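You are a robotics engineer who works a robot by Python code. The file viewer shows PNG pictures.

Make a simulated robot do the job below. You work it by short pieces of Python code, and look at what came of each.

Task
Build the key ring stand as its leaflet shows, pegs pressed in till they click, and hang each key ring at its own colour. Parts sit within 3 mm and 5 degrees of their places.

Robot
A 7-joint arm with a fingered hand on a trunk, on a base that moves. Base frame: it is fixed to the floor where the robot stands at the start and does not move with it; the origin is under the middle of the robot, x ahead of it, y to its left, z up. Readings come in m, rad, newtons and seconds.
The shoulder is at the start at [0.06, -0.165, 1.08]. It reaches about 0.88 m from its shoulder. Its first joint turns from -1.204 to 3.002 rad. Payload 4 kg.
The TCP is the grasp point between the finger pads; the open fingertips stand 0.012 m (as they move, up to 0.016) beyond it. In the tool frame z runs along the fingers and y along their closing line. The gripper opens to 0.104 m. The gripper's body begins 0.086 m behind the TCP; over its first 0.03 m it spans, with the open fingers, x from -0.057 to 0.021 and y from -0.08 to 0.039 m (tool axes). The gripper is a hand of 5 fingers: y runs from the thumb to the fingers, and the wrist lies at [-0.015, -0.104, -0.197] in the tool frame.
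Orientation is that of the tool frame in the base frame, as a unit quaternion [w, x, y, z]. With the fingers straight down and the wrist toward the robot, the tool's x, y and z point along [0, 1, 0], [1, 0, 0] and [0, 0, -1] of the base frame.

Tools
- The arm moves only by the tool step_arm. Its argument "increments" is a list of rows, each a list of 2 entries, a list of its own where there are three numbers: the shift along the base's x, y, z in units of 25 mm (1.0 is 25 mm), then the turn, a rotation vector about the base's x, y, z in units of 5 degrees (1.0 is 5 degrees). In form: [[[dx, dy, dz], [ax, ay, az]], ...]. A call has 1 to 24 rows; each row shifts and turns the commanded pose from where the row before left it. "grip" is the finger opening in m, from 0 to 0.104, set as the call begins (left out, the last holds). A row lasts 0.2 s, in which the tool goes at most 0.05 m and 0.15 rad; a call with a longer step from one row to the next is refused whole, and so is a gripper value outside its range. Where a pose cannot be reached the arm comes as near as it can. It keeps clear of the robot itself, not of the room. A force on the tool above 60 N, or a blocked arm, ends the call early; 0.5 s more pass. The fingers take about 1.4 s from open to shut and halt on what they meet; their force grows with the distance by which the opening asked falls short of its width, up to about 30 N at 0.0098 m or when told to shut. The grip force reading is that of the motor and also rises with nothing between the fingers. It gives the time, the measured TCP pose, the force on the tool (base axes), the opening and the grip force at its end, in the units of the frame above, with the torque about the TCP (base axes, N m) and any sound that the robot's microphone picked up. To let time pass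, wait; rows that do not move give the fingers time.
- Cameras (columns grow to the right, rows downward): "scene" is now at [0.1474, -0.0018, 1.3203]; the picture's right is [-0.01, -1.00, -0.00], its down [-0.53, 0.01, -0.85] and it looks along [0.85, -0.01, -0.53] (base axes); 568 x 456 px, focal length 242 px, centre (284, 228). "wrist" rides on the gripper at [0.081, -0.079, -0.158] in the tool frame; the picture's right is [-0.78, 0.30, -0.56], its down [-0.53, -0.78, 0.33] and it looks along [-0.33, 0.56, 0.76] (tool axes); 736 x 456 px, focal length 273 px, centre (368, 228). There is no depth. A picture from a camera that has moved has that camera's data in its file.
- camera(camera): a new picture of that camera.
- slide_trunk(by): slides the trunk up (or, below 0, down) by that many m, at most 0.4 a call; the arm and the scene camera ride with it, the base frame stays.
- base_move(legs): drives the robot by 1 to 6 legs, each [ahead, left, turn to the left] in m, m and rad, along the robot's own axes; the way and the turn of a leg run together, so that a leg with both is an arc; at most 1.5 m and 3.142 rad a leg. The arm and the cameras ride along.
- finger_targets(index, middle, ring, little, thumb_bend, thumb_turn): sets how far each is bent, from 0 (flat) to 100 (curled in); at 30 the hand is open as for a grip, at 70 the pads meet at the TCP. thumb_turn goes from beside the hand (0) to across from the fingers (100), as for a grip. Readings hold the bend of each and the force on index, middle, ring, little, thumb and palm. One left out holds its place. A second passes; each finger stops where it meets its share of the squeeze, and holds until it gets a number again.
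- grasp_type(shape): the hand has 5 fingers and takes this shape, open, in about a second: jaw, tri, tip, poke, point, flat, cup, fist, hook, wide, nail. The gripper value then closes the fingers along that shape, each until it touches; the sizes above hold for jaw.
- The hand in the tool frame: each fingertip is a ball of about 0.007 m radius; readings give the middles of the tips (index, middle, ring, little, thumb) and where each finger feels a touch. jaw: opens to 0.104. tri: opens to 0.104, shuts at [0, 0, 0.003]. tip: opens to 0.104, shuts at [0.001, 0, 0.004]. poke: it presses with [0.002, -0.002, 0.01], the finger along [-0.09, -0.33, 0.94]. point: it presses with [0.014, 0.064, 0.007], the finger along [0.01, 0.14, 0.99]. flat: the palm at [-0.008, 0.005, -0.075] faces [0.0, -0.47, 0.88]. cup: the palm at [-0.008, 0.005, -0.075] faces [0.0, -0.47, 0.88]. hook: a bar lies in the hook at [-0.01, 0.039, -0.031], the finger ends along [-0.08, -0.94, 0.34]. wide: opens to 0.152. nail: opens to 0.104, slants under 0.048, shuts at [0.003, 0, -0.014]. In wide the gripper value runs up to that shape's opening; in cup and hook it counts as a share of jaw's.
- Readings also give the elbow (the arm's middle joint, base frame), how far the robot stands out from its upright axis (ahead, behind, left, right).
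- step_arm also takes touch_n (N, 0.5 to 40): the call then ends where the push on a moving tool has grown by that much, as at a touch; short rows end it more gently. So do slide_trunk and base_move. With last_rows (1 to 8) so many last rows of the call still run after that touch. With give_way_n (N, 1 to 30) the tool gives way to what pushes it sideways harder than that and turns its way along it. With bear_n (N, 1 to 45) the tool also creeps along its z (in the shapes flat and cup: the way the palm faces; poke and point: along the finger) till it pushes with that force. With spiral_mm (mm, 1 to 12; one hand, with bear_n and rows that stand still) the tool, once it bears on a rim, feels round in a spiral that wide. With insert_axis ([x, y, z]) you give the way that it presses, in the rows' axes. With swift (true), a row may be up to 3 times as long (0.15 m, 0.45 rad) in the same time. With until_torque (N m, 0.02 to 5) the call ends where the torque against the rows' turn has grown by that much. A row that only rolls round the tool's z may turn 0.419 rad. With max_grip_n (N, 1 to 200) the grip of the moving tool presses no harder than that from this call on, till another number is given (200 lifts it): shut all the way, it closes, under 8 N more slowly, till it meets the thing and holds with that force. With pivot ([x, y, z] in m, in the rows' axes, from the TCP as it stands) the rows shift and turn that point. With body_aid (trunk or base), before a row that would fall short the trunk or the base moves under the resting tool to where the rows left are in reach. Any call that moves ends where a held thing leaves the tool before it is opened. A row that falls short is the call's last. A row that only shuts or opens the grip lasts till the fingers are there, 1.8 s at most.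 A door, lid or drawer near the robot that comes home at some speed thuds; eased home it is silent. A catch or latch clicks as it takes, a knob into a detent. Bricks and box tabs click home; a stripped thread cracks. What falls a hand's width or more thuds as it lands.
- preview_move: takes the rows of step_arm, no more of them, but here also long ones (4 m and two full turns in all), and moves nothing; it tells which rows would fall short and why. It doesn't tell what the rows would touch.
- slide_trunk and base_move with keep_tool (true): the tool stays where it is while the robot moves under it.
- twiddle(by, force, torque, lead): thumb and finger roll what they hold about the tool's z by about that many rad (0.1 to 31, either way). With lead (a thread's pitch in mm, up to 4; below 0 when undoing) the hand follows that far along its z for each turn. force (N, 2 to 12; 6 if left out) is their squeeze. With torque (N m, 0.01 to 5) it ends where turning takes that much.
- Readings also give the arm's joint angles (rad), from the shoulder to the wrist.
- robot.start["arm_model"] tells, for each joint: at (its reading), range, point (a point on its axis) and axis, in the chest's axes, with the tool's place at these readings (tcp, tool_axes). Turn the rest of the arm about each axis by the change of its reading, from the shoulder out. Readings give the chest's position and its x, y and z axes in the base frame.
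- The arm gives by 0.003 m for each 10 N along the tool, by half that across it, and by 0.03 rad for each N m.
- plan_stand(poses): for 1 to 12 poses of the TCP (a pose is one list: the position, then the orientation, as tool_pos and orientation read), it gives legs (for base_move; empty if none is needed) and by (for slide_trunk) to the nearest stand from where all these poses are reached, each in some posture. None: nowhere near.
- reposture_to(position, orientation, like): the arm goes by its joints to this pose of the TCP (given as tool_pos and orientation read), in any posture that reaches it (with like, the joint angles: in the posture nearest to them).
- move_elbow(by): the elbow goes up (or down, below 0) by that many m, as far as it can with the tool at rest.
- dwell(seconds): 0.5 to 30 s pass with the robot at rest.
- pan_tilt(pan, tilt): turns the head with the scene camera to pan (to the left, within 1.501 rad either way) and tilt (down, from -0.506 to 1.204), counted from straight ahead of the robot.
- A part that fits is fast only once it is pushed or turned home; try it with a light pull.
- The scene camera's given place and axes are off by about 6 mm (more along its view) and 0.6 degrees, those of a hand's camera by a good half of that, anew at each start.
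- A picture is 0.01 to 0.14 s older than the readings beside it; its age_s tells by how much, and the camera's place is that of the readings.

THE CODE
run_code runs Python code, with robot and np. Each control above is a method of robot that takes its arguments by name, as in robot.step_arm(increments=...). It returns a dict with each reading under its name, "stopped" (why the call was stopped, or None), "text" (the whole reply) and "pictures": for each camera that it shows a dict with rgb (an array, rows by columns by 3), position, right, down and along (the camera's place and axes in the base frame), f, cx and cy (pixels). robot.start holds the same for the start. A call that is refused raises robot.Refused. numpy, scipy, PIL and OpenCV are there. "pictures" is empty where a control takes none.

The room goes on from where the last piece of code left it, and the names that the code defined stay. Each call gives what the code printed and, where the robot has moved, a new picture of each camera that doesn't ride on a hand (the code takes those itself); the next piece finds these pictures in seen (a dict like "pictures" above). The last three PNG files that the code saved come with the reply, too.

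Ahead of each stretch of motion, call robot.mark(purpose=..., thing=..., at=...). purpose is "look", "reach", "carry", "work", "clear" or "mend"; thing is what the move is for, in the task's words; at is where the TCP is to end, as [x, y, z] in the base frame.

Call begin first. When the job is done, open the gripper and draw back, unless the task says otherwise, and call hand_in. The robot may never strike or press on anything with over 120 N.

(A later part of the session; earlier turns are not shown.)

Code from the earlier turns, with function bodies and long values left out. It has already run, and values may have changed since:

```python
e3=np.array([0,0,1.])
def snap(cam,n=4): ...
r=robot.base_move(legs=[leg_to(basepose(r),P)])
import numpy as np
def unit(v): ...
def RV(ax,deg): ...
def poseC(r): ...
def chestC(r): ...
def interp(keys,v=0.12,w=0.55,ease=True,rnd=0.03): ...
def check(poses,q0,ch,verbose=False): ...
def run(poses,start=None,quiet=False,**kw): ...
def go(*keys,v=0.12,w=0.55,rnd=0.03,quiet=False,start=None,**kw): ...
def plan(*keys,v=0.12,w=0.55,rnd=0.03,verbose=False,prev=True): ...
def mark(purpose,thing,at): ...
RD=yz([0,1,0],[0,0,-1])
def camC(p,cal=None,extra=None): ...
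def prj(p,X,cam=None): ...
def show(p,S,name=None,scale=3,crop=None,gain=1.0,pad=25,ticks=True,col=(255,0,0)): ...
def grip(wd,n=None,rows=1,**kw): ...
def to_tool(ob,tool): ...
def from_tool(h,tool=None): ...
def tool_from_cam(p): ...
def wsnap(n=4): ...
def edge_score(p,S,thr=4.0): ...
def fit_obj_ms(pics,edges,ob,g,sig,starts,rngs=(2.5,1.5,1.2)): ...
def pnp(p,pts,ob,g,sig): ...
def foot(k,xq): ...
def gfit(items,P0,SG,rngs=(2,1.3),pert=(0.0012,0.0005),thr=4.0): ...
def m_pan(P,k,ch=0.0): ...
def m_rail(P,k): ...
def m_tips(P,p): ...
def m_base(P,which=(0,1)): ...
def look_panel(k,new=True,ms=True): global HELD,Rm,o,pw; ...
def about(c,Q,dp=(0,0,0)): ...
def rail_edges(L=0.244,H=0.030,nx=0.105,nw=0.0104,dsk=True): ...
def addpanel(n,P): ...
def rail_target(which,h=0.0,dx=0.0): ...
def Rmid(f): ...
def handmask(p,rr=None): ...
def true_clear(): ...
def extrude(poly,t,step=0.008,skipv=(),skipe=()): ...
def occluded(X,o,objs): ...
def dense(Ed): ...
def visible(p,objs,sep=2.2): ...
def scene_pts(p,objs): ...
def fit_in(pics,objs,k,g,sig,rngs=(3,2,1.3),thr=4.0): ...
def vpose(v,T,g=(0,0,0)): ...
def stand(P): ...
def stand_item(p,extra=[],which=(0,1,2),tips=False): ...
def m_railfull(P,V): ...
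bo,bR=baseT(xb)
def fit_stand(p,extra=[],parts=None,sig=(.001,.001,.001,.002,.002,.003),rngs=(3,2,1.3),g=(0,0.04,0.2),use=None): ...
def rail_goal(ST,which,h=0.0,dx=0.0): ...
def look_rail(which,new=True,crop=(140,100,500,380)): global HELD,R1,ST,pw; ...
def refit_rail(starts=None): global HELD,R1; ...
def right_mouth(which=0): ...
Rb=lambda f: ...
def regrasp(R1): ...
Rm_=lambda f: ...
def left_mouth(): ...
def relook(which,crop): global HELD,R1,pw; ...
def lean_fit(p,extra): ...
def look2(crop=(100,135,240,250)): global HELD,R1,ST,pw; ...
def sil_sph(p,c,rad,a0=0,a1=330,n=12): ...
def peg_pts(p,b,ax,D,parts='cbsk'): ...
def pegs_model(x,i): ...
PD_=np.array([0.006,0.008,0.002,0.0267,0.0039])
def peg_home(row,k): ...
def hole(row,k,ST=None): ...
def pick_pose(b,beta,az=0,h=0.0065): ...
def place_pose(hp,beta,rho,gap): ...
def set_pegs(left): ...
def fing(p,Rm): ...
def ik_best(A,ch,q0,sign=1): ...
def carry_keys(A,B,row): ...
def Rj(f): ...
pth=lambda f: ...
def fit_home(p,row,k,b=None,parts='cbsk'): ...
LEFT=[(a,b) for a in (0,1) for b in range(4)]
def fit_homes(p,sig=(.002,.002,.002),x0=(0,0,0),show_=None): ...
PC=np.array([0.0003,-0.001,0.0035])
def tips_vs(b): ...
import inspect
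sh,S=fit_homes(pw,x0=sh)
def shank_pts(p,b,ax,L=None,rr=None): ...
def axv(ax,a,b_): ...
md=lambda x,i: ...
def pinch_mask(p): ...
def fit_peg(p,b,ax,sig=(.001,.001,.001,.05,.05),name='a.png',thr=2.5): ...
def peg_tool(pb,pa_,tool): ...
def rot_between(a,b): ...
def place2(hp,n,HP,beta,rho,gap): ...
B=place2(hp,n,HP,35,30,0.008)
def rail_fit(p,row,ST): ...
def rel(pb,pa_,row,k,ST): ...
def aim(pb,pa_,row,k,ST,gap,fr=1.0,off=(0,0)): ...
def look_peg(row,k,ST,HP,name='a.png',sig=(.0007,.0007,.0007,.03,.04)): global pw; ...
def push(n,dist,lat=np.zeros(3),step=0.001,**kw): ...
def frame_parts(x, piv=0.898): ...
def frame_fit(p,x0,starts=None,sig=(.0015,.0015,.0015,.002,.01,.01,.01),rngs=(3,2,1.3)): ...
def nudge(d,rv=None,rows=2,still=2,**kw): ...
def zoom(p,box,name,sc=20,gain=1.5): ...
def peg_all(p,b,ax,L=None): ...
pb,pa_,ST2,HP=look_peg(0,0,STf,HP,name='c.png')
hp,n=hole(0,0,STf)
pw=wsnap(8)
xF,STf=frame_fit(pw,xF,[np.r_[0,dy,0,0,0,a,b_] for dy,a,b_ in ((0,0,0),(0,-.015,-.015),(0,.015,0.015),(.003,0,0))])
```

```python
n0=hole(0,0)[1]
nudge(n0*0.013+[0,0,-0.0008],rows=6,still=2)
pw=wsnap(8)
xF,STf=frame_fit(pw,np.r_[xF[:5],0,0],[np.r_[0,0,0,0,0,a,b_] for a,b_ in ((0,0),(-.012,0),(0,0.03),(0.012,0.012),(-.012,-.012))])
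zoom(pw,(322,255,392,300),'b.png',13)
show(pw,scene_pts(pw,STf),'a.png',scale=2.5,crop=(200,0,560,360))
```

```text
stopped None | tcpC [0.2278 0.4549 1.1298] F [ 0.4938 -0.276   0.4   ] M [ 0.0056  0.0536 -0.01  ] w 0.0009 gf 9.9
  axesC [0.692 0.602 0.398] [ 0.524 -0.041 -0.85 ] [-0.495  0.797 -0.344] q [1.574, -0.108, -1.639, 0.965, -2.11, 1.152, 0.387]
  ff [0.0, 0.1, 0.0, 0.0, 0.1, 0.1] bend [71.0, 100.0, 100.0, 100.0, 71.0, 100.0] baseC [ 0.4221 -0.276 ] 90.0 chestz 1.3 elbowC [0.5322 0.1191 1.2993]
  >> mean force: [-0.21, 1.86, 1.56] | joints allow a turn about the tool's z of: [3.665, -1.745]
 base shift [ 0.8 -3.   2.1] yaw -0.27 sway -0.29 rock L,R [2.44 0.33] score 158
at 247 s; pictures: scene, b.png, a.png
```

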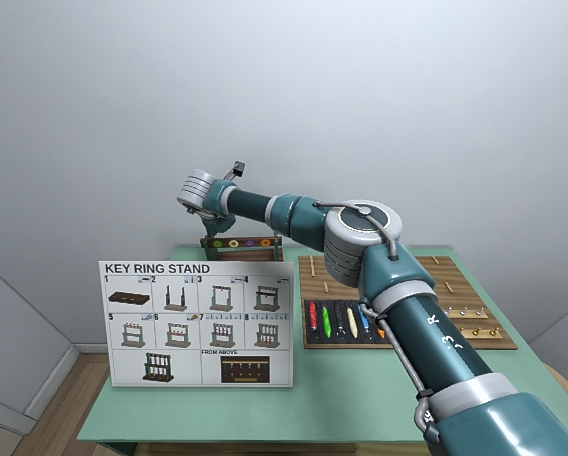

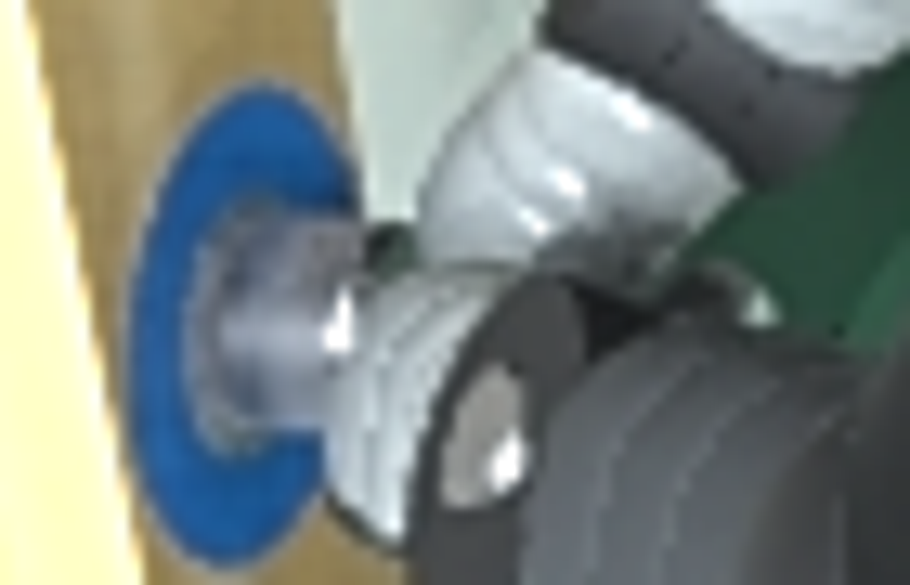

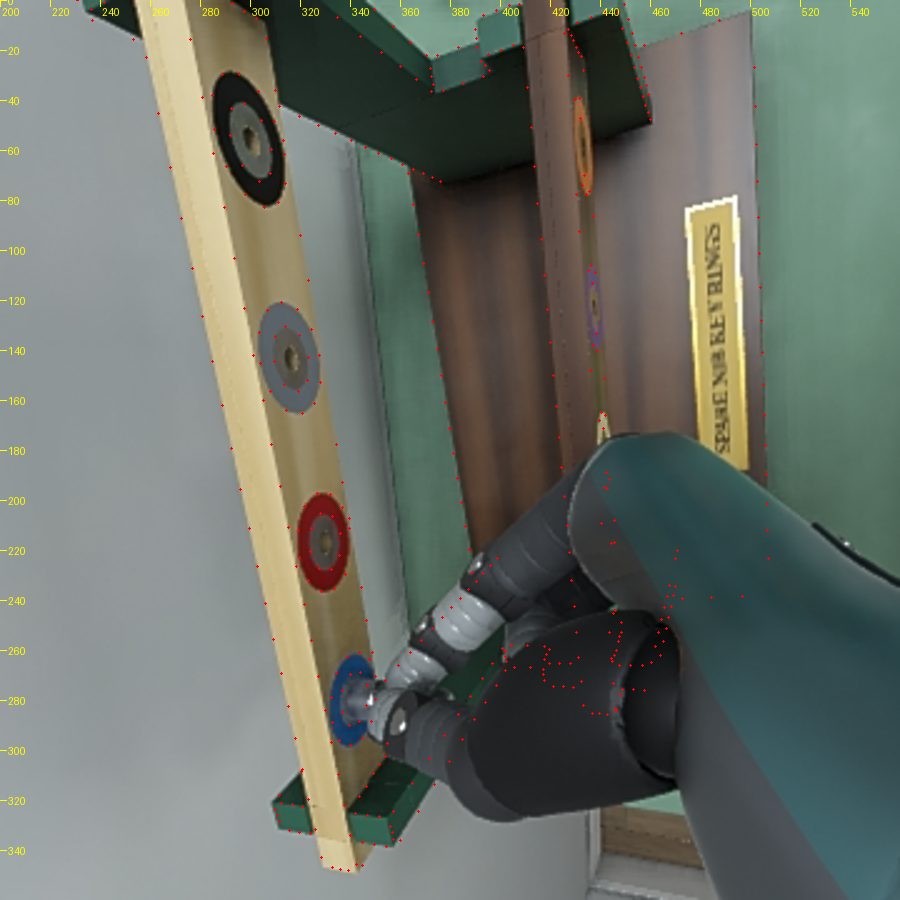

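```python
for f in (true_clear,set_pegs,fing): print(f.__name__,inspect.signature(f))
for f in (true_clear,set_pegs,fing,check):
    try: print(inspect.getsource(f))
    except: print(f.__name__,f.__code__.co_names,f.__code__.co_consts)
CL=unit(np.array([0.002,0.0157,0.001]));QCL=rot_between(CL,np.array([0,1.,0]))
def pick2(b,beta,az,h=0.0148):
    Rk=RV([0,0,1],az)@RV([0,1,0],-beta)@RD@QCL; return b+[0,0,h]-Rk@PC,Rk
A=pick2(peg_home(0,1),35,70);print(A,A[1].T@e3)
print(pick_pose(peg_home(0,1),35,70,0.0148))
def back_keys(B,A,row,hov=0.010):
    n=hole(row,0)[1];side=unit(np.cross(B[1][:,1],n));side*=np.sign(side[2])
    ks=carry_keys(A,B,row)[::-1]
    return [(B[0]+n*0.022+side*0.022,B[1])]+ks[2:-1]+[(A[0]+[0,0,0.045],A[1]),(A[0]+[0,0,hov],A[1])]
ks=back_keys(poseC(r),A,0);print([k[0] for k in ks])
ps=plan(*ks,v=0.24,w=0.72,rnd=0.04);print(len(ps))
```

```text
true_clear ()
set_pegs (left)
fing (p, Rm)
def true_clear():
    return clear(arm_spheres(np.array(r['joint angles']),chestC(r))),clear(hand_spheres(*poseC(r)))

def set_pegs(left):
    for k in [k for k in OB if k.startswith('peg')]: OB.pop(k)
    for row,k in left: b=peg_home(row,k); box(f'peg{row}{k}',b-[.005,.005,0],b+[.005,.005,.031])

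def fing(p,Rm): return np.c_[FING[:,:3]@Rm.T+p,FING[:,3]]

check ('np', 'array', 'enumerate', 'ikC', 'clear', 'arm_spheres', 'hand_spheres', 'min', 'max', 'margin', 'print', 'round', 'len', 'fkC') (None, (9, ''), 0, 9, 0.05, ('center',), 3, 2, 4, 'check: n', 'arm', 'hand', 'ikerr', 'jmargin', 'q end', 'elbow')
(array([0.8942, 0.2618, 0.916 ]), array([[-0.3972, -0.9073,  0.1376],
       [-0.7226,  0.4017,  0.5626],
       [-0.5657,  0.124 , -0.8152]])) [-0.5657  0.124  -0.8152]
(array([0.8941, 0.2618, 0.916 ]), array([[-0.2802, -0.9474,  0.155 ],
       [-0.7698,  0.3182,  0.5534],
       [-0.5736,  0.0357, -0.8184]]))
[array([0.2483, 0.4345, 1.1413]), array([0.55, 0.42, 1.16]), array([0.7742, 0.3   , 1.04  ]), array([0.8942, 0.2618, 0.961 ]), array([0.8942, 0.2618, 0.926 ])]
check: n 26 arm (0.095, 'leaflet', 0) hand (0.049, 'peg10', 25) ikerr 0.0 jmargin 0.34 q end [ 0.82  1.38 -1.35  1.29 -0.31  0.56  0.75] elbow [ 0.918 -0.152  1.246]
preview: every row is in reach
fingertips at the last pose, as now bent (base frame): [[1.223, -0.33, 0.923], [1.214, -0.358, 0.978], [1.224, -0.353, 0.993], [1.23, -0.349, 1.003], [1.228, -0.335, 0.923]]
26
at 247 s; pictures: scene
```

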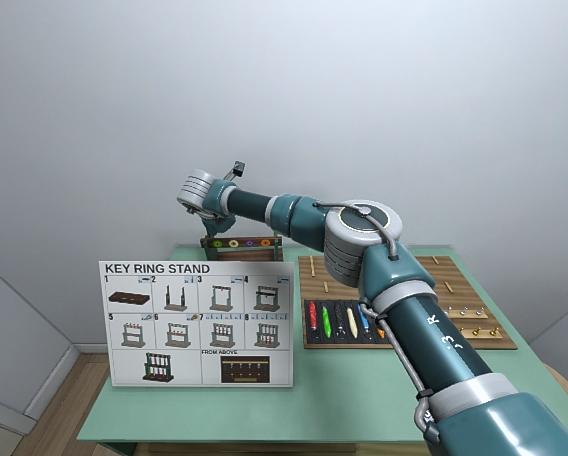

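```python
def leave(row,thing,wd=0.022):
    B=poseC(r);n=hole(row,0)[1];side=unit(np.cross(B[1][:,1],n));side*=np.sign(side[2])
    tgt=B[0]+n*0.022+side*0.022;mark('clear',thing,tgt)
    run([(B[0]+(tgt-B[0])*t,B[1]) for t in (0,0.04,0.25,0.65,1)],start=B,grip=wd)
def back_keys(B,A,row,hov=0.010):
    ks=carry_keys(A,B,row)[::-1]
    return ks[2:-1]+[(A[0]+[0,0,0.045],A[1]),(A[0]+[0,0,hov],A[1])]
def sweep(ks,nmax=24,v=0.2,w=0.65,rnd=0.04,**kw):
    cur=poseC(r);K=[cur]+list(ks)
    while True:
        ps=interp(K,v,w,rnd=rnd)
        if len(ps)<=nmax or w>=0.73 and v>=0.245: break
        v=min(0.245,v*1.03);w=min(0.73,w*1.03)
    check(ps,r['joint angles'],chestC(r));return ps
def look_home(row,k):
    global pw,sh
    pw=wsnap(4);sh,S=fit_homes(pw,x0=sh);b=peg_home(row,k)+sh;tips_vs(b);c=prj(pw,b+[0,0,0.012])[0]
    show(pw,S,'a.png',scale=6,crop=(int(c[0]-75),int(c[1]-55),int(c[0]+60),int(c[1]+85)),gain=1.3);return b
leave(0,'silver peg')
p1=wsnap(4);zoom(p1,(300,225,420,340),'b.png',7,1.1)
mark('reach','silver peg',A[0])
set_pegs([a for a in LEFT if a!=(0,1)])
ps=sweep(back_keys(poseC(r),A,0));run(ps)
b=look_home(0,1)
```

```text
stopped None | tcpC [0.2459 0.4335 1.1425] F [ 0.3703 -0.207  -0.6   ] M [ 0.0069  0.0123 -0.01  ] w 0.0218 gf 0.0
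  axesC [0.694 0.602 0.395] [ 0.522 -0.043 -0.852] [-0.496  0.797 -0.344] q [1.604, -0.009, -1.635, 1.155, -2.119, 1.208, 0.463]
  ff [0.1, 0.0, 0.1, 0.1, 0.0, 0.0] bend [61.0, 93.0, 95.0, 96.0, 61.0, 100.0] baseC [ 0.4221 -0.276 ] 90.1 chestz 1.3 elbowC [0.5631 0.119  1.3077]
  >> joints allow a turn about the tool's z of: [4.014, -1.745]
check: n 25 arm (0.102, 'leaflet', 0) hand (0.049, 'peg10', 24) ikerr 0.0 jmargin 0.43 q end [ 0.82  1.38 -1.35  1.29 -0.31  0.56  0.75] elbow [ 0.918 -0.152  1.246]
stopped None | tcpC [0.8967 0.2612 0.9244] F [-0.4938  0.276  -0.3   ] M [-0.0027  0.0096 -0.02  ] w 0.0218 gf 0.0
  axesC [-0.393 -0.722 -0.57 ] [-0.91   0.396  0.126] [ 0.135  0.568 -0.812] q [0.796, 1.379, -1.33, 1.292, -0.295, 0.564, 0.726]
  ff [0.0, 0.0, 0.1, 0.0, 0.1, 0.0] bend [61.0, 93.0, 95.0, 96.0, 61.0, 100.0] baseC [ 0.4221 -0.276 ] 90.1 chestz 1.3035 elbowC [ 0.9178 -0.1537  1.2462]
  >> joints allow a turn about the tool's z of: [0.524, -3.665]
 pegs shift [-2.2  0.4  0.6] sd [0.  0.1 0.1] score 119 of 204
 tips (along closing, across, height) mm [[14.9, -0.5, 26.6], [-21.7, 0.2, 23.6]]
at 256 s; pictures: scene, b.png, a.png
```

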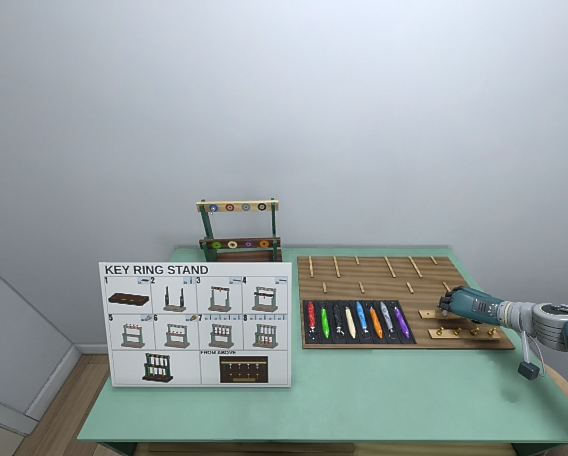

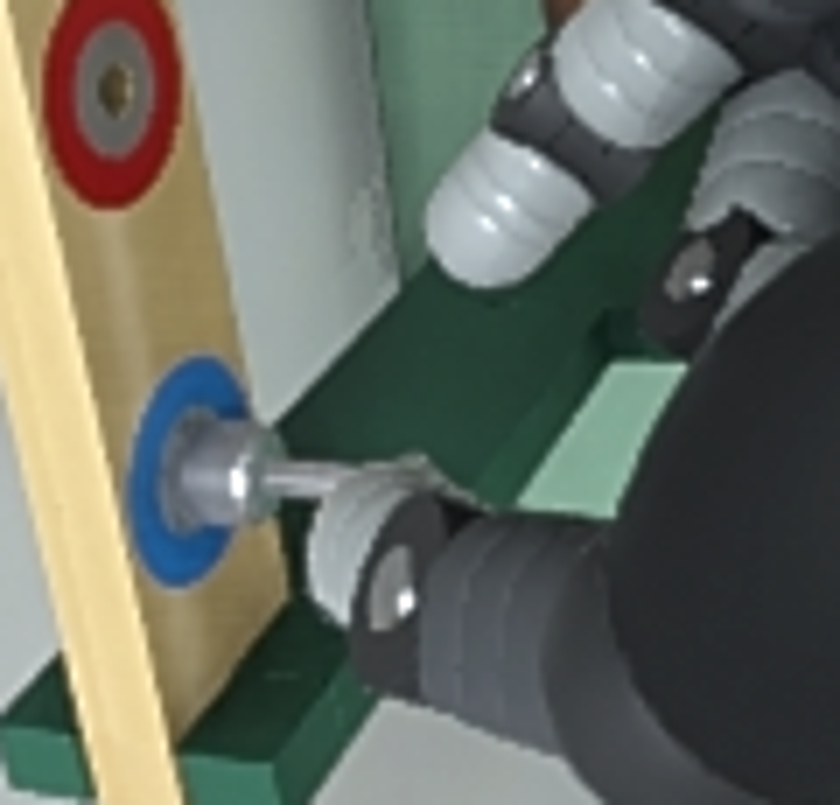

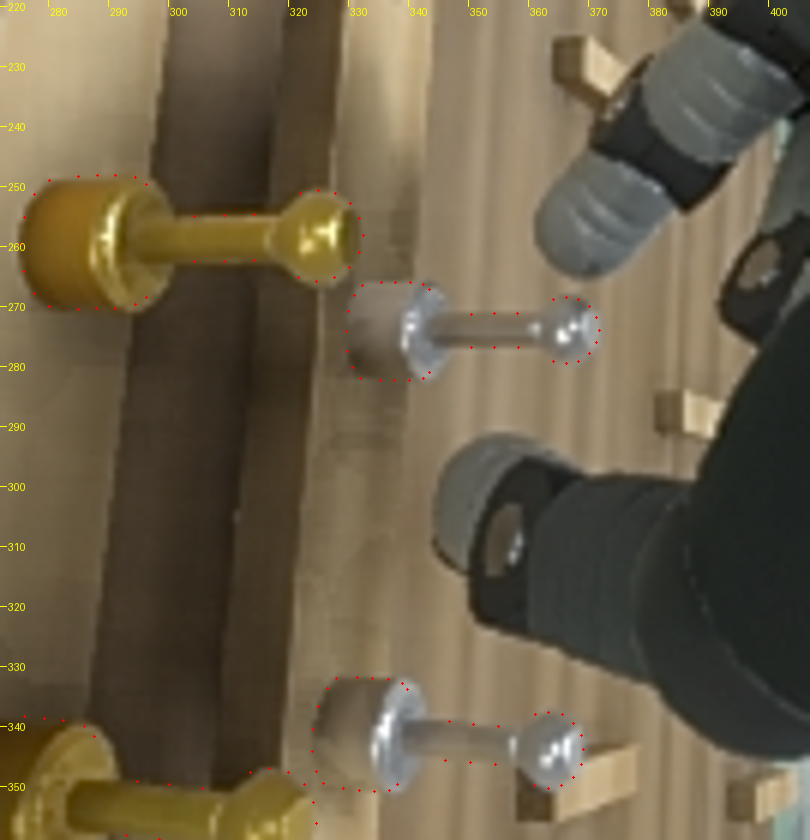

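```python
A=pick2(b,35,70)
go(A,start=pw['tool'],v=0.025,w=0.3,rnd=0.003,grip=0.014,quiet=True)
b=look_home(0,1)
```

```text
pegs shift [-2.6  0.9  2.8] sd [0.  0.1 0.1] score 114 of 204
 tips (along closing, across, height) mm [[14.1, 0.5, 15.5], [-12.4, -0.3, 14.5]]
at 257 s; pictures: scene, a.png
```

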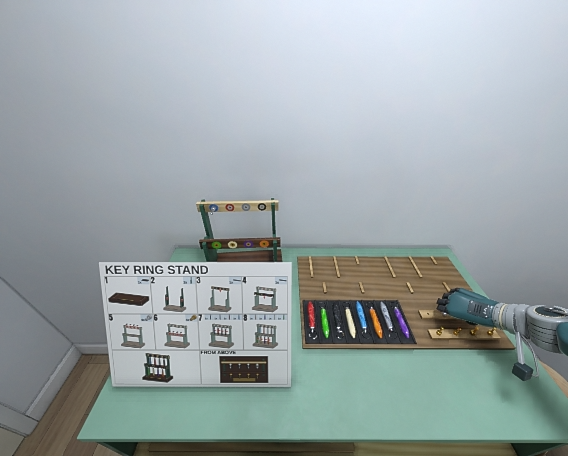

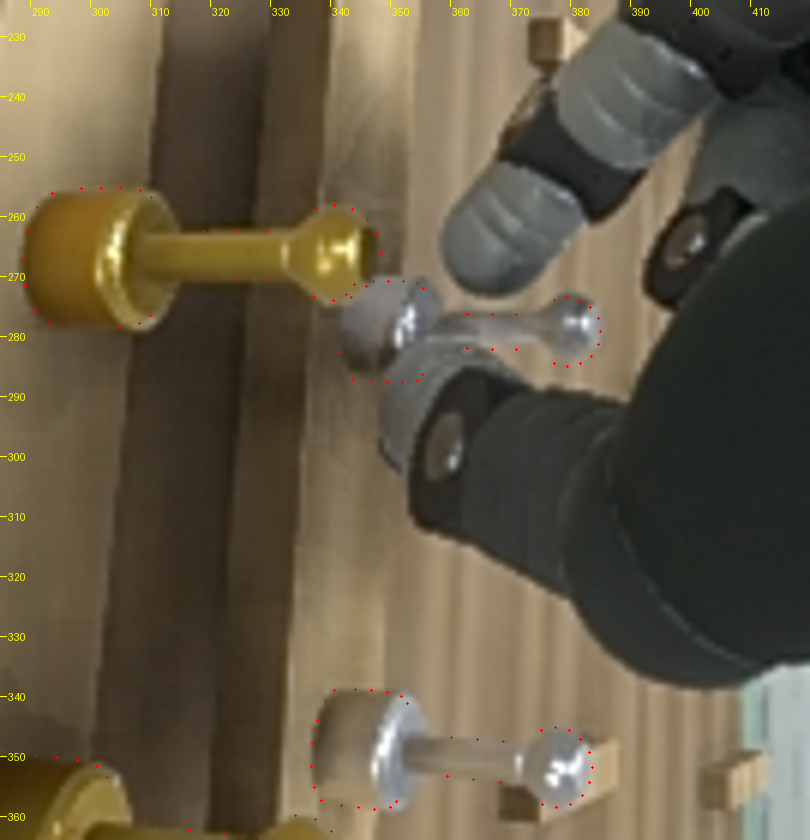

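```python
grip(0,5,rows=4)
b=look_home(0,1);print(pw['tips'][[0,4]])
```

```text
stopped None | tcpC [0.8933 0.2619 0.9151] F [1.594  0.2432 1.    ] M [-0.0441 -0.0644  0.04  ] w 0.0037 gf 2.8
  axesC [-0.4   -0.728 -0.557] [-0.906  0.406  0.12 ] [ 0.139  0.553 -0.822] q [0.796, 1.358, -1.339, 1.281, -0.311, 0.548, 0.747]
  ff [1.8, 0.0, 0.1, 0.0, 2.9, 0.0] bend [70.0, 96.0, 98.0, 99.0, 68.0, 100.0] baseC [ 0.4221 -0.276 ] 90.0 chestz 1.3035 elbowC [ 0.9158 -0.1514  1.2438]
  >> mean force: [0.25, -0.29, 0.65] | touch: [[0.0011, 0.0018, 0.0047], -, -, -, [0.0017, -0.0058, 0.0062]] | joints allow a turn about the tool's z of: [0.873, -3.665]
 pegs shift [-1.5  0.8  1. ] sd [0.  0.1 0.1] score 111 of 204
 tips (along closing, across, height) mm [[8.2, 0.6, 15.6], [-8.2, -0.3, 14.9]]
[[ 0.0008  0.0068  0.0034]
 [-0.0007 -0.0095  0.0028]]
at 258 s; pictures: scene, a.png
```

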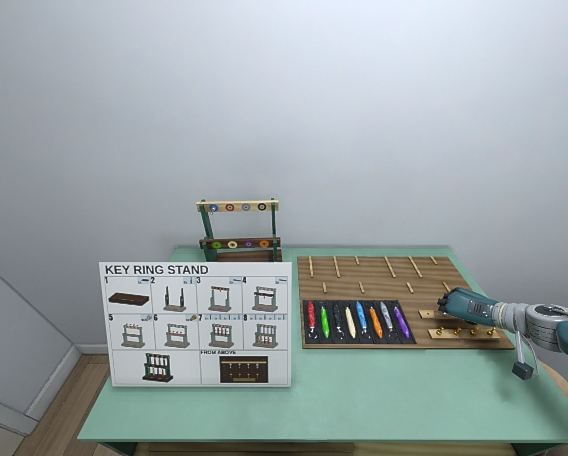

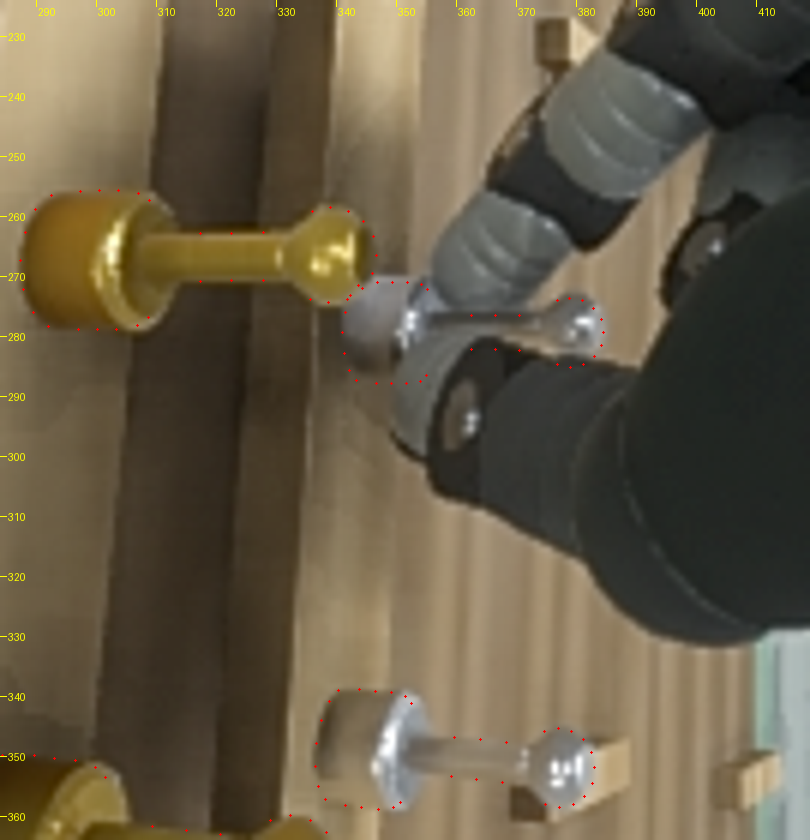

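```python
def lift(row,k,thing,b,dz=0.022):
    global pw,HP
    mark('carry',thing,hole(row,k)[0]-bR[:,1]*0.014)
    P0,R0=poseC(r);t0=pw['tool']
    run([(P0+[0,0,dz*t],R0) for t in (0,0.0,0.08,0.25,0.55,0.85,1)],start=(P0,R0))
    if (row,k) in LEFT: LEFT.remove((row,k))
    h=peg_tool(b,e3,t0);pw=wsnap(4)
    (pb,pa_),S=fit_peg(pw,pw['tool'][0]+pw['tool'][1]@h[0],pw['tool'][1]@h[1],sig=(.0008,.0008,.0008,.03,.05))
    HP=peg_tool(pb,pa_,pw['tool']);print(' in hand',HP,'tips',pw['tips'][[0,4]].tolist());c=prj(pw,pb)[0]
    show(pw,S,'a.png',scale=10,crop=(int(c[0]-25),int(c[1]-25),int(c[0]+50),int(c[1]+25)),gain=1.4)
lift(0,1,'silver peg',b)
ps_=snap('scene',4)
xS,STs=frame_fit(ps_,[0,0,0,0,0,0,0],[np.r_[0,0,0,0,0,a,b_] for a,b_ in ((0,0),(.04,0),(.04,.04))])
```

```text
stopped None | tcpC [0.8924 0.2611 0.9369] F [ 0.069   0.1234 -0.3   ] M [-0.0054  0.0192 -0.02  ] w 0.0029 gf 3.5
  axesC [-0.4   -0.728 -0.557] [-0.906  0.405  0.122] [ 0.137  0.554 -0.821] q [0.836, 1.4, -1.346, 1.332, -0.365, 0.55, 0.82]
  ff [2.2, 0.0, 0.0, 0.0, 2.2, 0.1] bend [70.0, 97.0, 98.0, 99.0, 69.0, 100.0] baseC [ 0.4221 -0.276 ] 90.1 chestz 1.3034 elbowC [ 0.9179 -0.1584  1.2538]
  >> touch: [[0.0014, 0.0011, 0.005], -, -, -, [0.0008, -0.0035, 0.0044]] | joints allow a turn about the tool's z of: [0.524, -3.665]
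fit med|res| px [(0.13, 27)]
 peg change [-1.1 -0.1 -0.2] [0.3 3.4] sd [0.1 0.7 0.4] [1.3 0.9]
 in hand (array([ 0.0091, -0.0022,  0.0157]), array([-0.5584,  0.0621, -0.8273])) tips [[0.001, 0.0061, 0.0039], [-0.0002, -0.0097, 0.0026]]
 base shift [-0.5 -0.5  0.1] yaw -0.07 sway -0.1 rock L,R [3.43 0.7 ] score 165
at 260 s; pictures: scene, a.png
```

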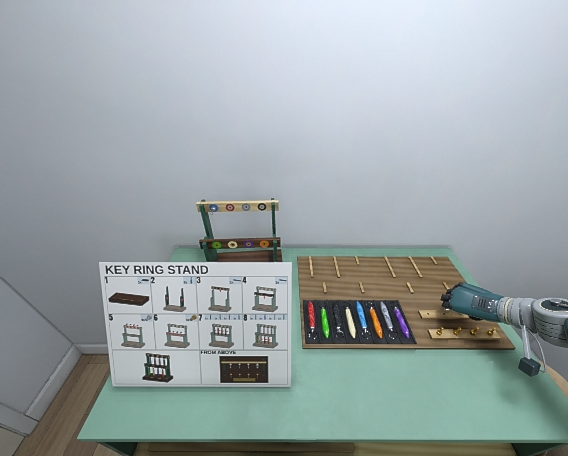

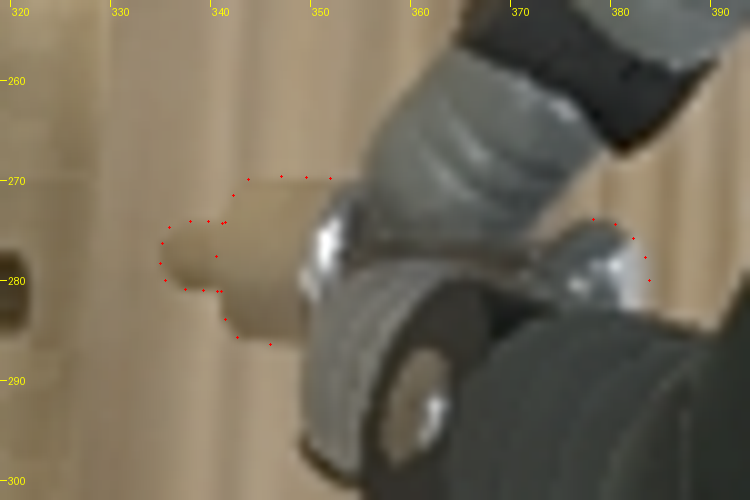

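```python
def carry(row,k,xF,beta,rho,gap=0.006,gn=7):
    global B
    ST=frame_parts(xF);hp,n=hole(row,k,ST)
    B=place2(hp,n,HP,beta,rho,gap);A=poseC(r);ks=carry_keys(A,B,row);ks[0]=(A[0]+[0,0,0.012],A[1])
    set_pegs(LEFT);ps=sweep(ks);return ps
def look_in(row,k,starts=None):
    global pw,xF,STf,pb,pa_,ST2,HP
    pw=wsnap(4)
    xF,STf=frame_fit(pw,xF,starts or [np.r_[dx,dy,0,0,0,a,b_] for dx,dy,a,b_ in ((0,0,0,0),(0.002,0,0,0),(-.002,0,0,0),(0,.002,0,0),(0,-.002,0,0),(0,0,0,.03),(0,0,.015,.015),(0,0,-.015,-.015))])
    pb,pa_,ST2,HP=look_peg(row,k,STf,HP)
xF=np.r_[0.0005,-0.0024,0.0015,0,0,np.radians(2.44),np.radians(0.33)]
ps=carry(0,1,xF,35,30)
run(ps,max_grip_n=7)
look_in(0,1)
```

```text
check: n 24 arm (0.093, 'leaflet', 23) hand (0.066, 'leaflet', 19) ikerr 0.0 jmargin 0.42 q end [ 1.57  0.02 -1.64  1.13 -2.12  1.18  0.43] elbow [0.58  0.123 1.302]
stopped None | tcpC [0.2726 0.4454 1.1304] F [ 0.2178 -0.7698  0.3   ] M [-0.0138 -0.0247  0.01  ] w 0.0 gf 2.9
  axesC [0.702 0.597 0.389] [ 0.524 -0.063 -0.849] [-0.482  0.8   -0.357] q [1.573, 0.038, -1.639, 1.154, -2.124, 1.183, 0.433]
  ff [3.1, 0.0, 0.0, 0.0, 3.0, 0.1] bend [69.0, 99.0, 100.0, 100.0, 70.0, 100.0] baseC [ 0.4221 -0.276 ] 90.0 chestz 1.3061 elbowC [0.5806 0.1227 1.303 ]
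  >> touch: [[0.0017, 0.0027, 0.0031], -, -, -, [-0.0011, -0.0027, 0.0037]] | joints allow a turn about the tool's z of: [3.84, -1.745]
 base shift [-1.3 -3.3  3.1] yaw -0.18 sway -0.13 rock L,R [2.69 0.25] score 216
fit med|res| px [(0.17, 27)]
 peg change [-0.2  0.4  0.4] [ 1.2 -2.9] sd [0.3 0.3 0.5] [1.4 1.1]
fit med|res| px [(0.21, 150)]
 change [ 0.2  0.1 -0.1] mm [0.34 0.33 0.27] deg  sd [0.1 0.1 0.2] [0.24 0.13 0.1 ]
 tip vs hole (right, up, gap) mm [-1.06  0.48  5.78]  axis tilt (right,up) deg [ 3.1 -1.4]
 in hand (array([ 0.0094, -0.0026,  0.016 ]), array([-0.538 ,  0.1118, -0.8355])) tips [[0.001, 0.0061, 0.0039], [0.0, -0.0086, 0.0033]]
at 265 s; pictures: scene, a.png
```

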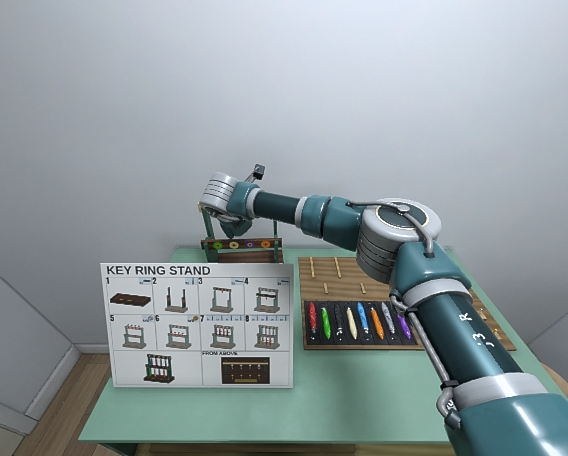

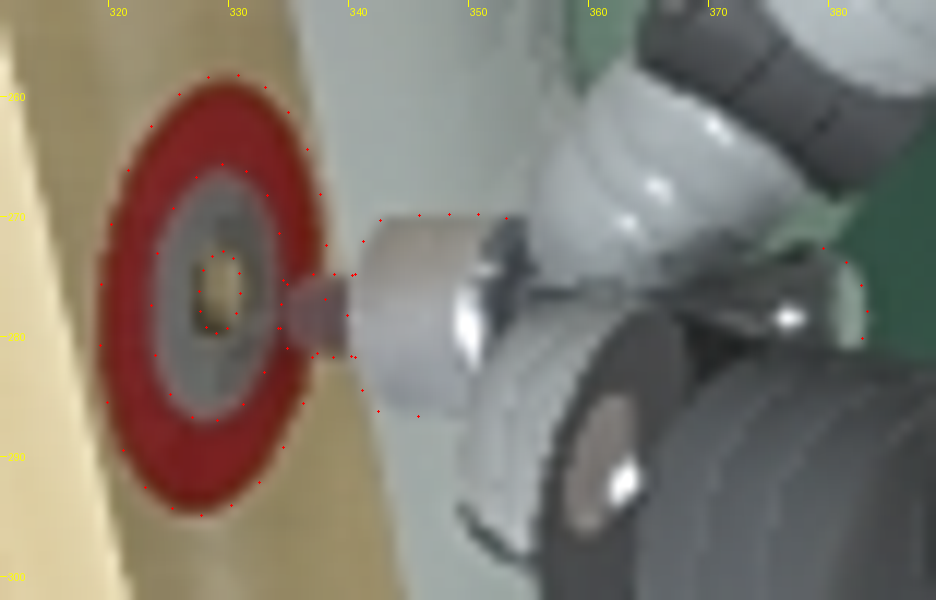

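```python
mark('work','silver peg',hole(0,1)[0]-bR[:,1]*0.004)
go(aim(pb,pa_,0,1,ST2,0.0008,fr=0.8,off=(0,0.0002)),start=pw['tool'],v=0.015,w=0.2,rnd=0.002)
look_in(0,1)
```

```text
stopped None | tcpC [0.2734 0.4512 1.1302] F [-0.0962 -0.0272  0.8   ] M [ 0.    0.   -0.02] w 0.0 gf 2.8
  axesC [0.727 0.575 0.375] [ 0.519 -0.104 -0.848] [-0.449  0.811 -0.374] q [1.573, 0.003, -1.63, 1.087, -2.105, 1.204, 0.433]
  ff [2.9, 0.0, 0.0, 0.0, 3.3, 0.0] bend [69.0, 98.0, 99.0, 100.0, 70.0, 100.0] baseC [ 0.4221 -0.276 ] 90.1 chestz 1.3061 elbowC [0.5694 0.1224 1.3041]
  >> touch: [[0.0005, 0.0021, 0.004], -, -, -, [0.0008, -0.0034, 0.004]] | joints allow a turn about the tool's z of: [4.014, -1.745]
 base shift [ 0.4 -2.9  1.6] yaw -0.19 sway -0.17 rock L,R [2.25 0.44] score 218
fit med|res| px [(0.2, 28)]
 peg change [0.1 0.2 0.3] [-1.2 -0.2] sd [0.3 0.4 0.5] [1.5 1. ]
fit med|res| px [(0.24, 146)]
 change [ 0.1  0.1 -0. ] mm [0.47 0.26 0.21] deg  sd [0.1 0.1 0.2] [0.24 0.13 0.1 ]
 tip vs hole (right, up, gap) mm [-0.71 -0.37  0.07]  axis tilt (right,up) deg [-0.9 -0.7]
 in hand (array([ 0.0097, -0.0029,  0.0159]), array([-0.5549,  0.1148, -0.8239])) tips [[0.001, 0.0061, 0.0039], [-0.001, -0.0081, 0.0025]]
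at 267 s; pictures: scene, a.png
```

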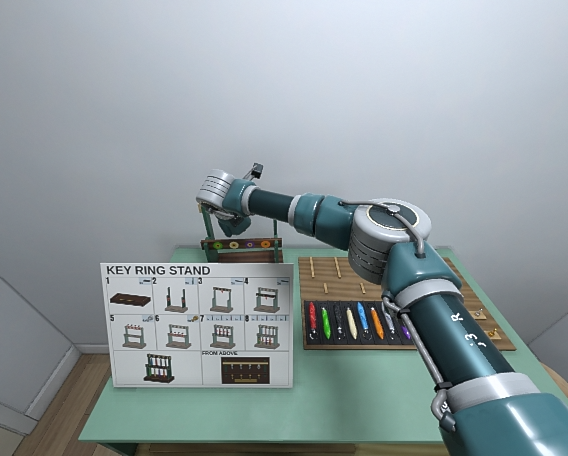

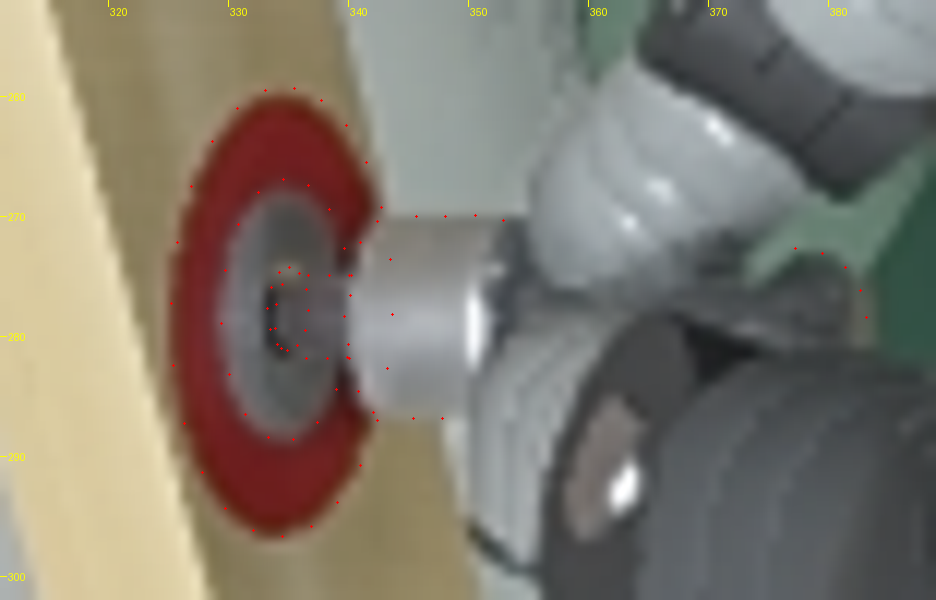

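```python
hp,n=hole(0,1,ST2);Rr=ST2[3][1][1]
push(n,0.007,Rr[:,0]*0.0004+Rr[:,1]*0.0003,step=0.001,touch_n=3)
look_in(0,1)
```

```text
stopped stopped in row 7: the force on the tool changed by as much as was asked; the commanded pose now lies on the row's line, as far along as the tool got | tcpC [0.2717 0.4567 1.1305] F [ 0.2033 -1.0857 -0.7   ] M [-0.0165 -0.0151  0.02  ] w 0.0022 gf 7.5
  axesC [0.727 0.575 0.375] [ 0.519 -0.104 -0.848] [-0.449  0.811 -0.374] q [1.571, -0.007, -1.627, 1.056, -2.098, 1.194, 0.412]
  ff [6.0, 0.1, 0.1, 0.0, 6.5, 0.0] bend [70.0, 100.0, 100.0, 100.0, 71.0, 100.0] baseC [ 0.4221 -0.276 ] 90.1 chestz 1.3061 elbowC [0.5637 0.1206 1.3052]
  >> touch: [[0.0005, 0.0023, 0.0038], -, -, -, [0.0007, -0.0017, 0.0042]] | joints allow a turn about the tool's z of: [3.84, -1.745] | stopped in row 7: the force on the tool changed by as much as was asked; the commanded pose now lies on the row's line, as far along as the tool got
 base shift [-0.9 -2.9  2.8] yaw -0.17 sway 0.26 rock L,R [2.31 2.2 ] score 216
fit med|res| px [(0.19, 27)]
 peg change [ 1.  -0.7 -0.8] [-0.7  1. ] sd [0.3 0.3 0.5] [1.4 1. ]
fit med|res| px [(0.25, 145)]
 change [-0.1  0.   0.2] mm [0.51 0.17 0.12] deg  sd [0.1 0.1 0.2] [0.25 0.13 0.09]
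 tip vs hole (right, up, gap) mm [-0.87 -0.6  -2.06]  axis tilt (right,up) deg [-3.9 -1.1]
 in hand (array([ 0.0097, -0.0016,  0.0153]), array([-0.5659,  0.0967, -0.8188])) tips [[0.0019, 0.0073, 0.004], [-0.0006, -0.0072, 0.0029]]
at 269 s; pictures: scene, a.png
```

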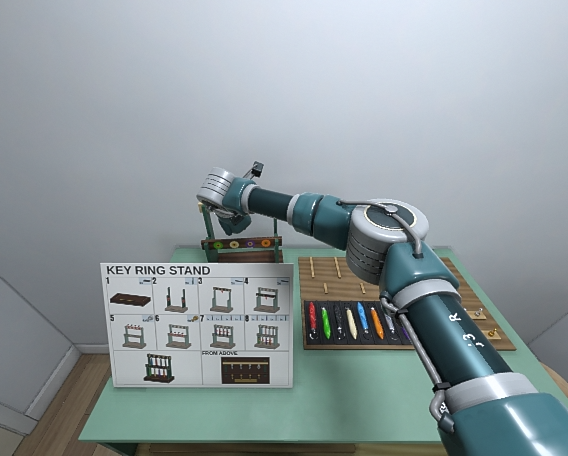

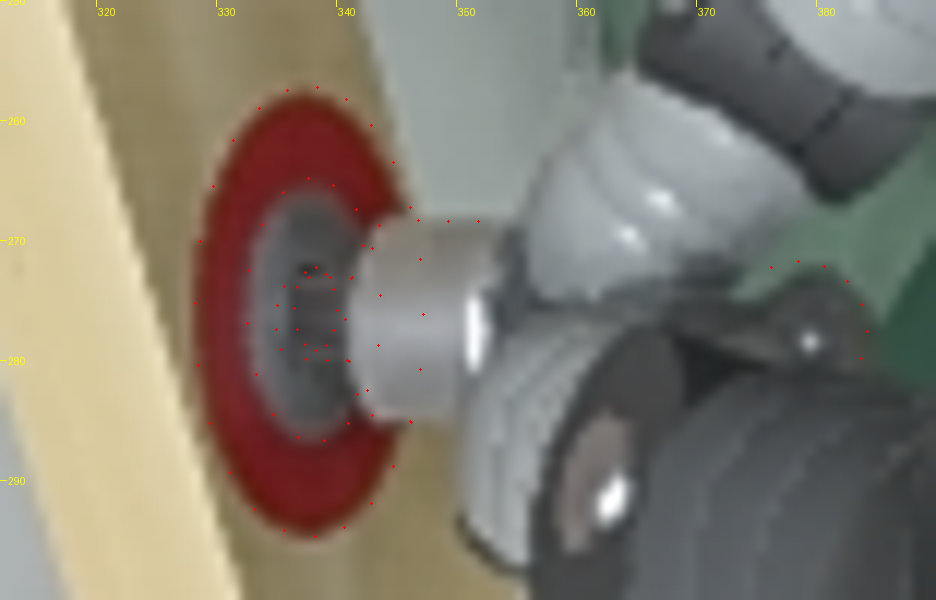

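```python
hp,n=hole(0,1,ST2)
push(n,0.011,step=0.001,touch_n=11)
pw=wsnap(4);zoom(pw,(322,255,392,300),'b.png',13)
xF,STf=frame_fit(pw,xF,[np.r_[0,dy,0,0,0,a,b_] for dy,a,b_ in ((0,0,0),(0,.008,0.008),(.002,0,0))])
```

```text
stopped None | tcpC [0.2699 0.463  1.1293] F [ 0.5533 -9.3007  1.6   ] M [-0.0165 -0.0151 -0.02  ] w 0.0 gf 6.7
  axesC [0.724 0.58  0.373] [ 0.52  -0.103 -0.848] [-0.453  0.808 -0.377] q [1.566, -0.028, -1.623, 0.995, -2.086, 1.178, 0.372]
  ff [8.6, 0.0, 0.0, 0.1, 8.3, 0.0] bend [68.0, 100.0, 100.0, 100.0, 70.0, 100.0] baseC [ 0.4221 -0.2761] 90.1 chestz 1.3054 elbowC [0.5547 0.1177 1.3014]
  >> touch: [[0.0019, 0.0046, 0.0048], -, -, -, [0.0016, -0.0029, 0.0052]] | joints allow a turn about the tool's z of: [3.84, -1.745]
 base shift [ 0.5 -2.6  3.3] yaw -0.16 sway 0.39 rock L,R [3.3  3.33] score 210
at 271 s; pictures: scene, b.png
```

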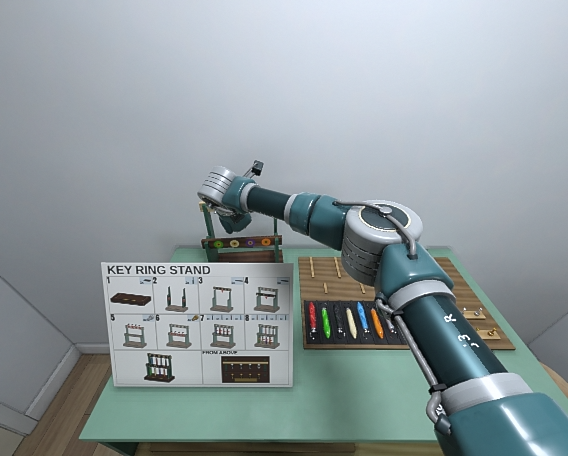

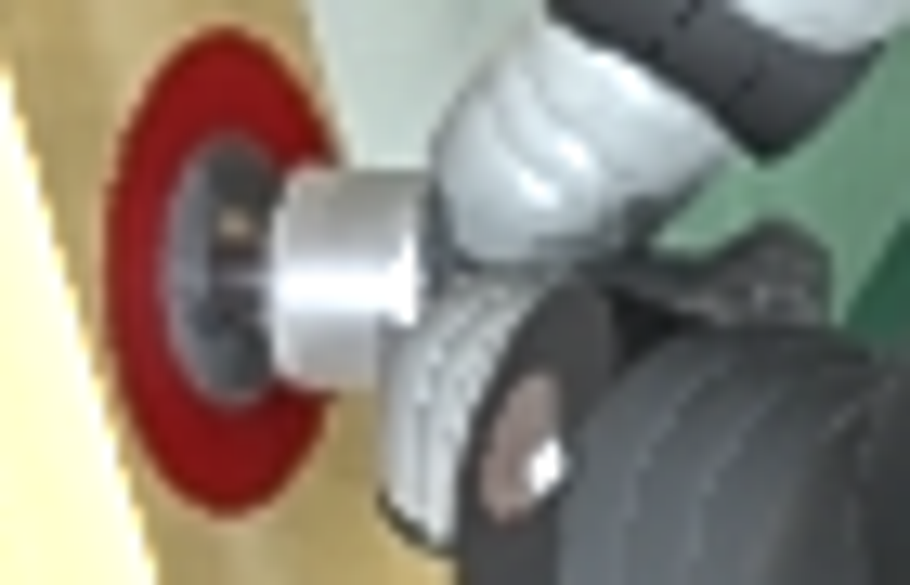

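```python
pb,pa_,ST2,HP=look_peg(0,1,STf,HP)
p8=wsnap(12);zoom(p8,(328,260,358,292),'b.png',26,1.8)
q=dict(p8)
Tb=fit_in([q],STf,0,(0,0.08,-0.03),[.002,.002,.002,.01,.01,.004],rngs=(2.5,1.6,1.2))
show(p8,scene_pts(p8,STf),'c.png',scale=2.5,crop=(200,0,560,360))
```

```text
fit med|res| px [(0.19, 23)]
 peg change [-0.  -0.9 -0.2] [-0.9 -0.9] sd [0.3 0.3 0.5] [1.4 1. ]
fit med|res| px [(0.24, 145)]
 change [-0.2  0.1  0.2] mm [0.68 0.1  0.08] deg  sd [0.1 0.1 0.2] [0.25 0.13 0.09]
 tip vs hole (right, up, gap) mm [-1.52 -1.42 -3.44]  axis tilt (right,up) deg [-4.3 -3. ]
 in hand (array([ 0.0091, -0.0014,  0.0147]), array([-0.5784,  0.1121, -0.808 ])) tips [[0.0017, 0.0074, 0.0039], [-0.0018, -0.007, 0.0032]]
fit med|res| px [(0.12, 21)]
 change [-0.1  0.2 -2.2] mm [0.1  0.1  0.11] deg  sd [0.6 0.4 1. ] [0.56 0.52 0.19]
at 271 s; pictures: a.png, b.png, c.png
```

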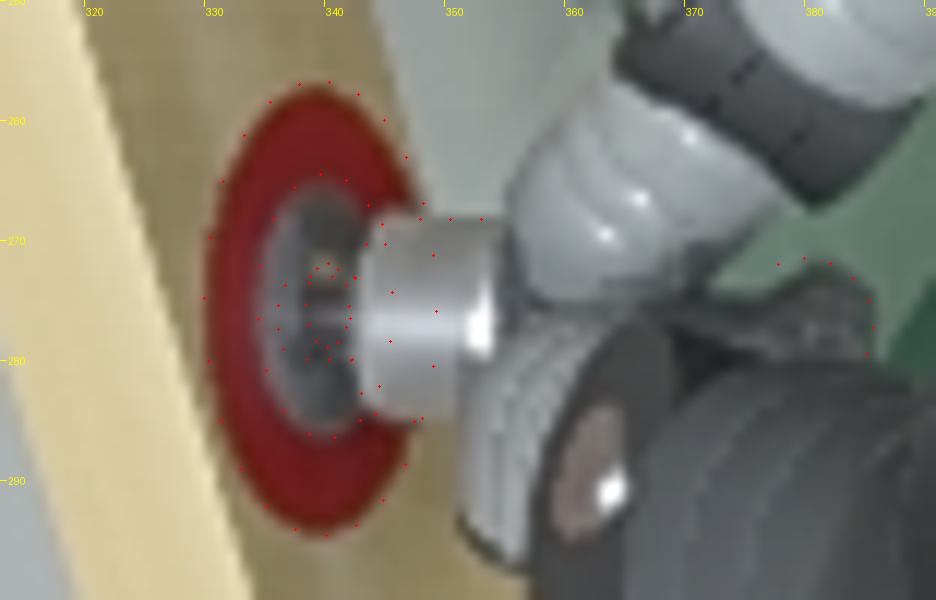

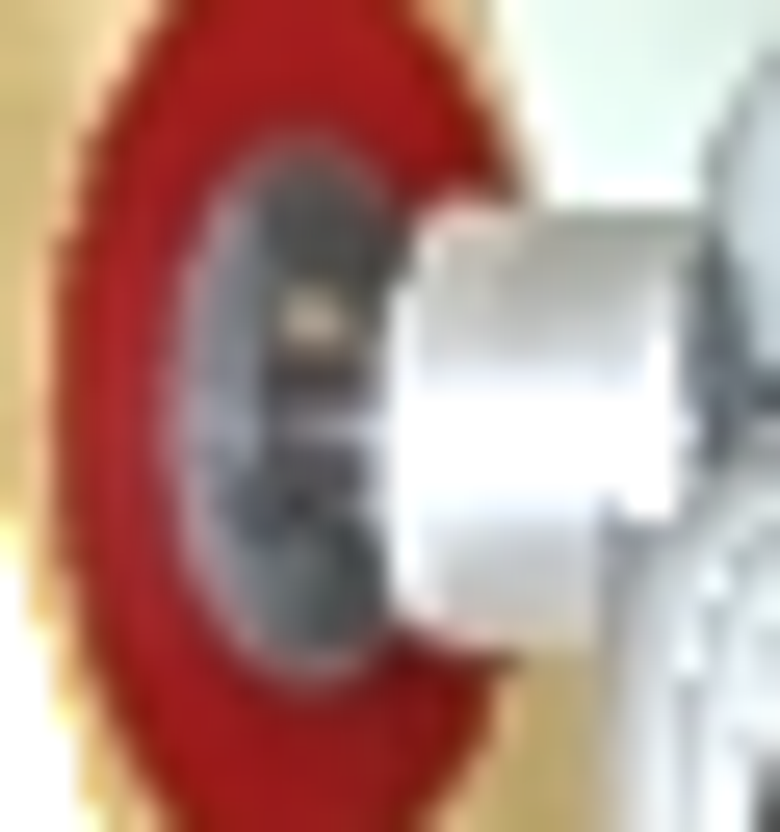

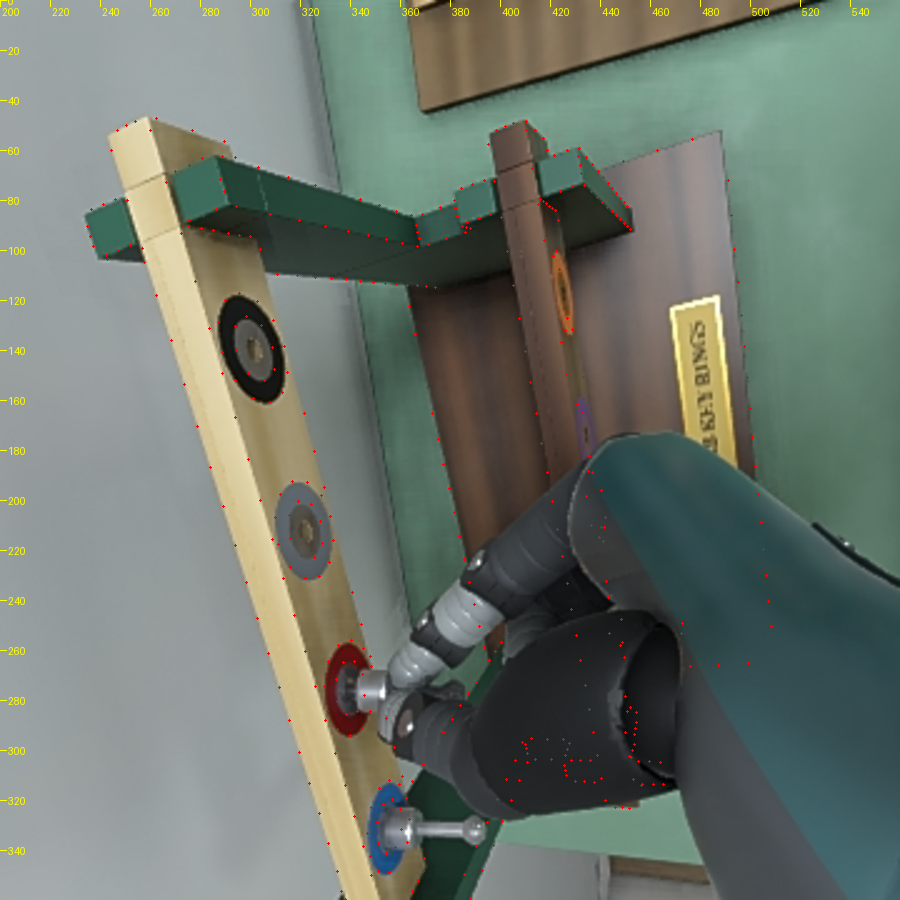

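```python
def pinch_rel(row,k,ST,p=None):
    p=p or pw;hp,n=hole(row,k,ST);Rr=ST[3+row][1][1];pt,Rt=p['tool']
    out={'PC':np.array([0.0005,-0.0004,0.004]),'tips':p['tips'][[0,4]].mean(0)}
    if r['touch'][0] is not None and r['touch'][4] is not None: out['touch']=(np.array(r['touch'][0])+np.array(r['touch'][4]))/2
    for a,v in out.items(): print(' ',a,'vs hole (right,up,out) mm',(Rr.T@(pt+Rt@v-hp)*1000).round(1))
pinch_rel(0,1,ST2);pinch_rel(0,1,STf)
print(ST2[3][1][1].round(3))
```

```text
PC vs hole (right,up,out) mm [-3.9 -2.4 16.3]
  tips vs hole (right,up,out) mm [-3.9 -2.9 17. ]
  touch vs hole (right,up,out) mm [-2.7 -3.3 14.9]
  PC vs hole (right,up,out) mm [-4.1 -2.4 16.2]
  tips vs hole (right,up,out) mm [-4.  -3.  16.9]
  touch vs hole (right,up,out) mm [-2.9 -3.3 14.8]
[[ 0.997 -0.003  0.079]
 [ 0.079  0.046 -0.996]
 [-0.001  0.999  0.046]]
at 271 s; pictures: none, as the robot has not moved
```

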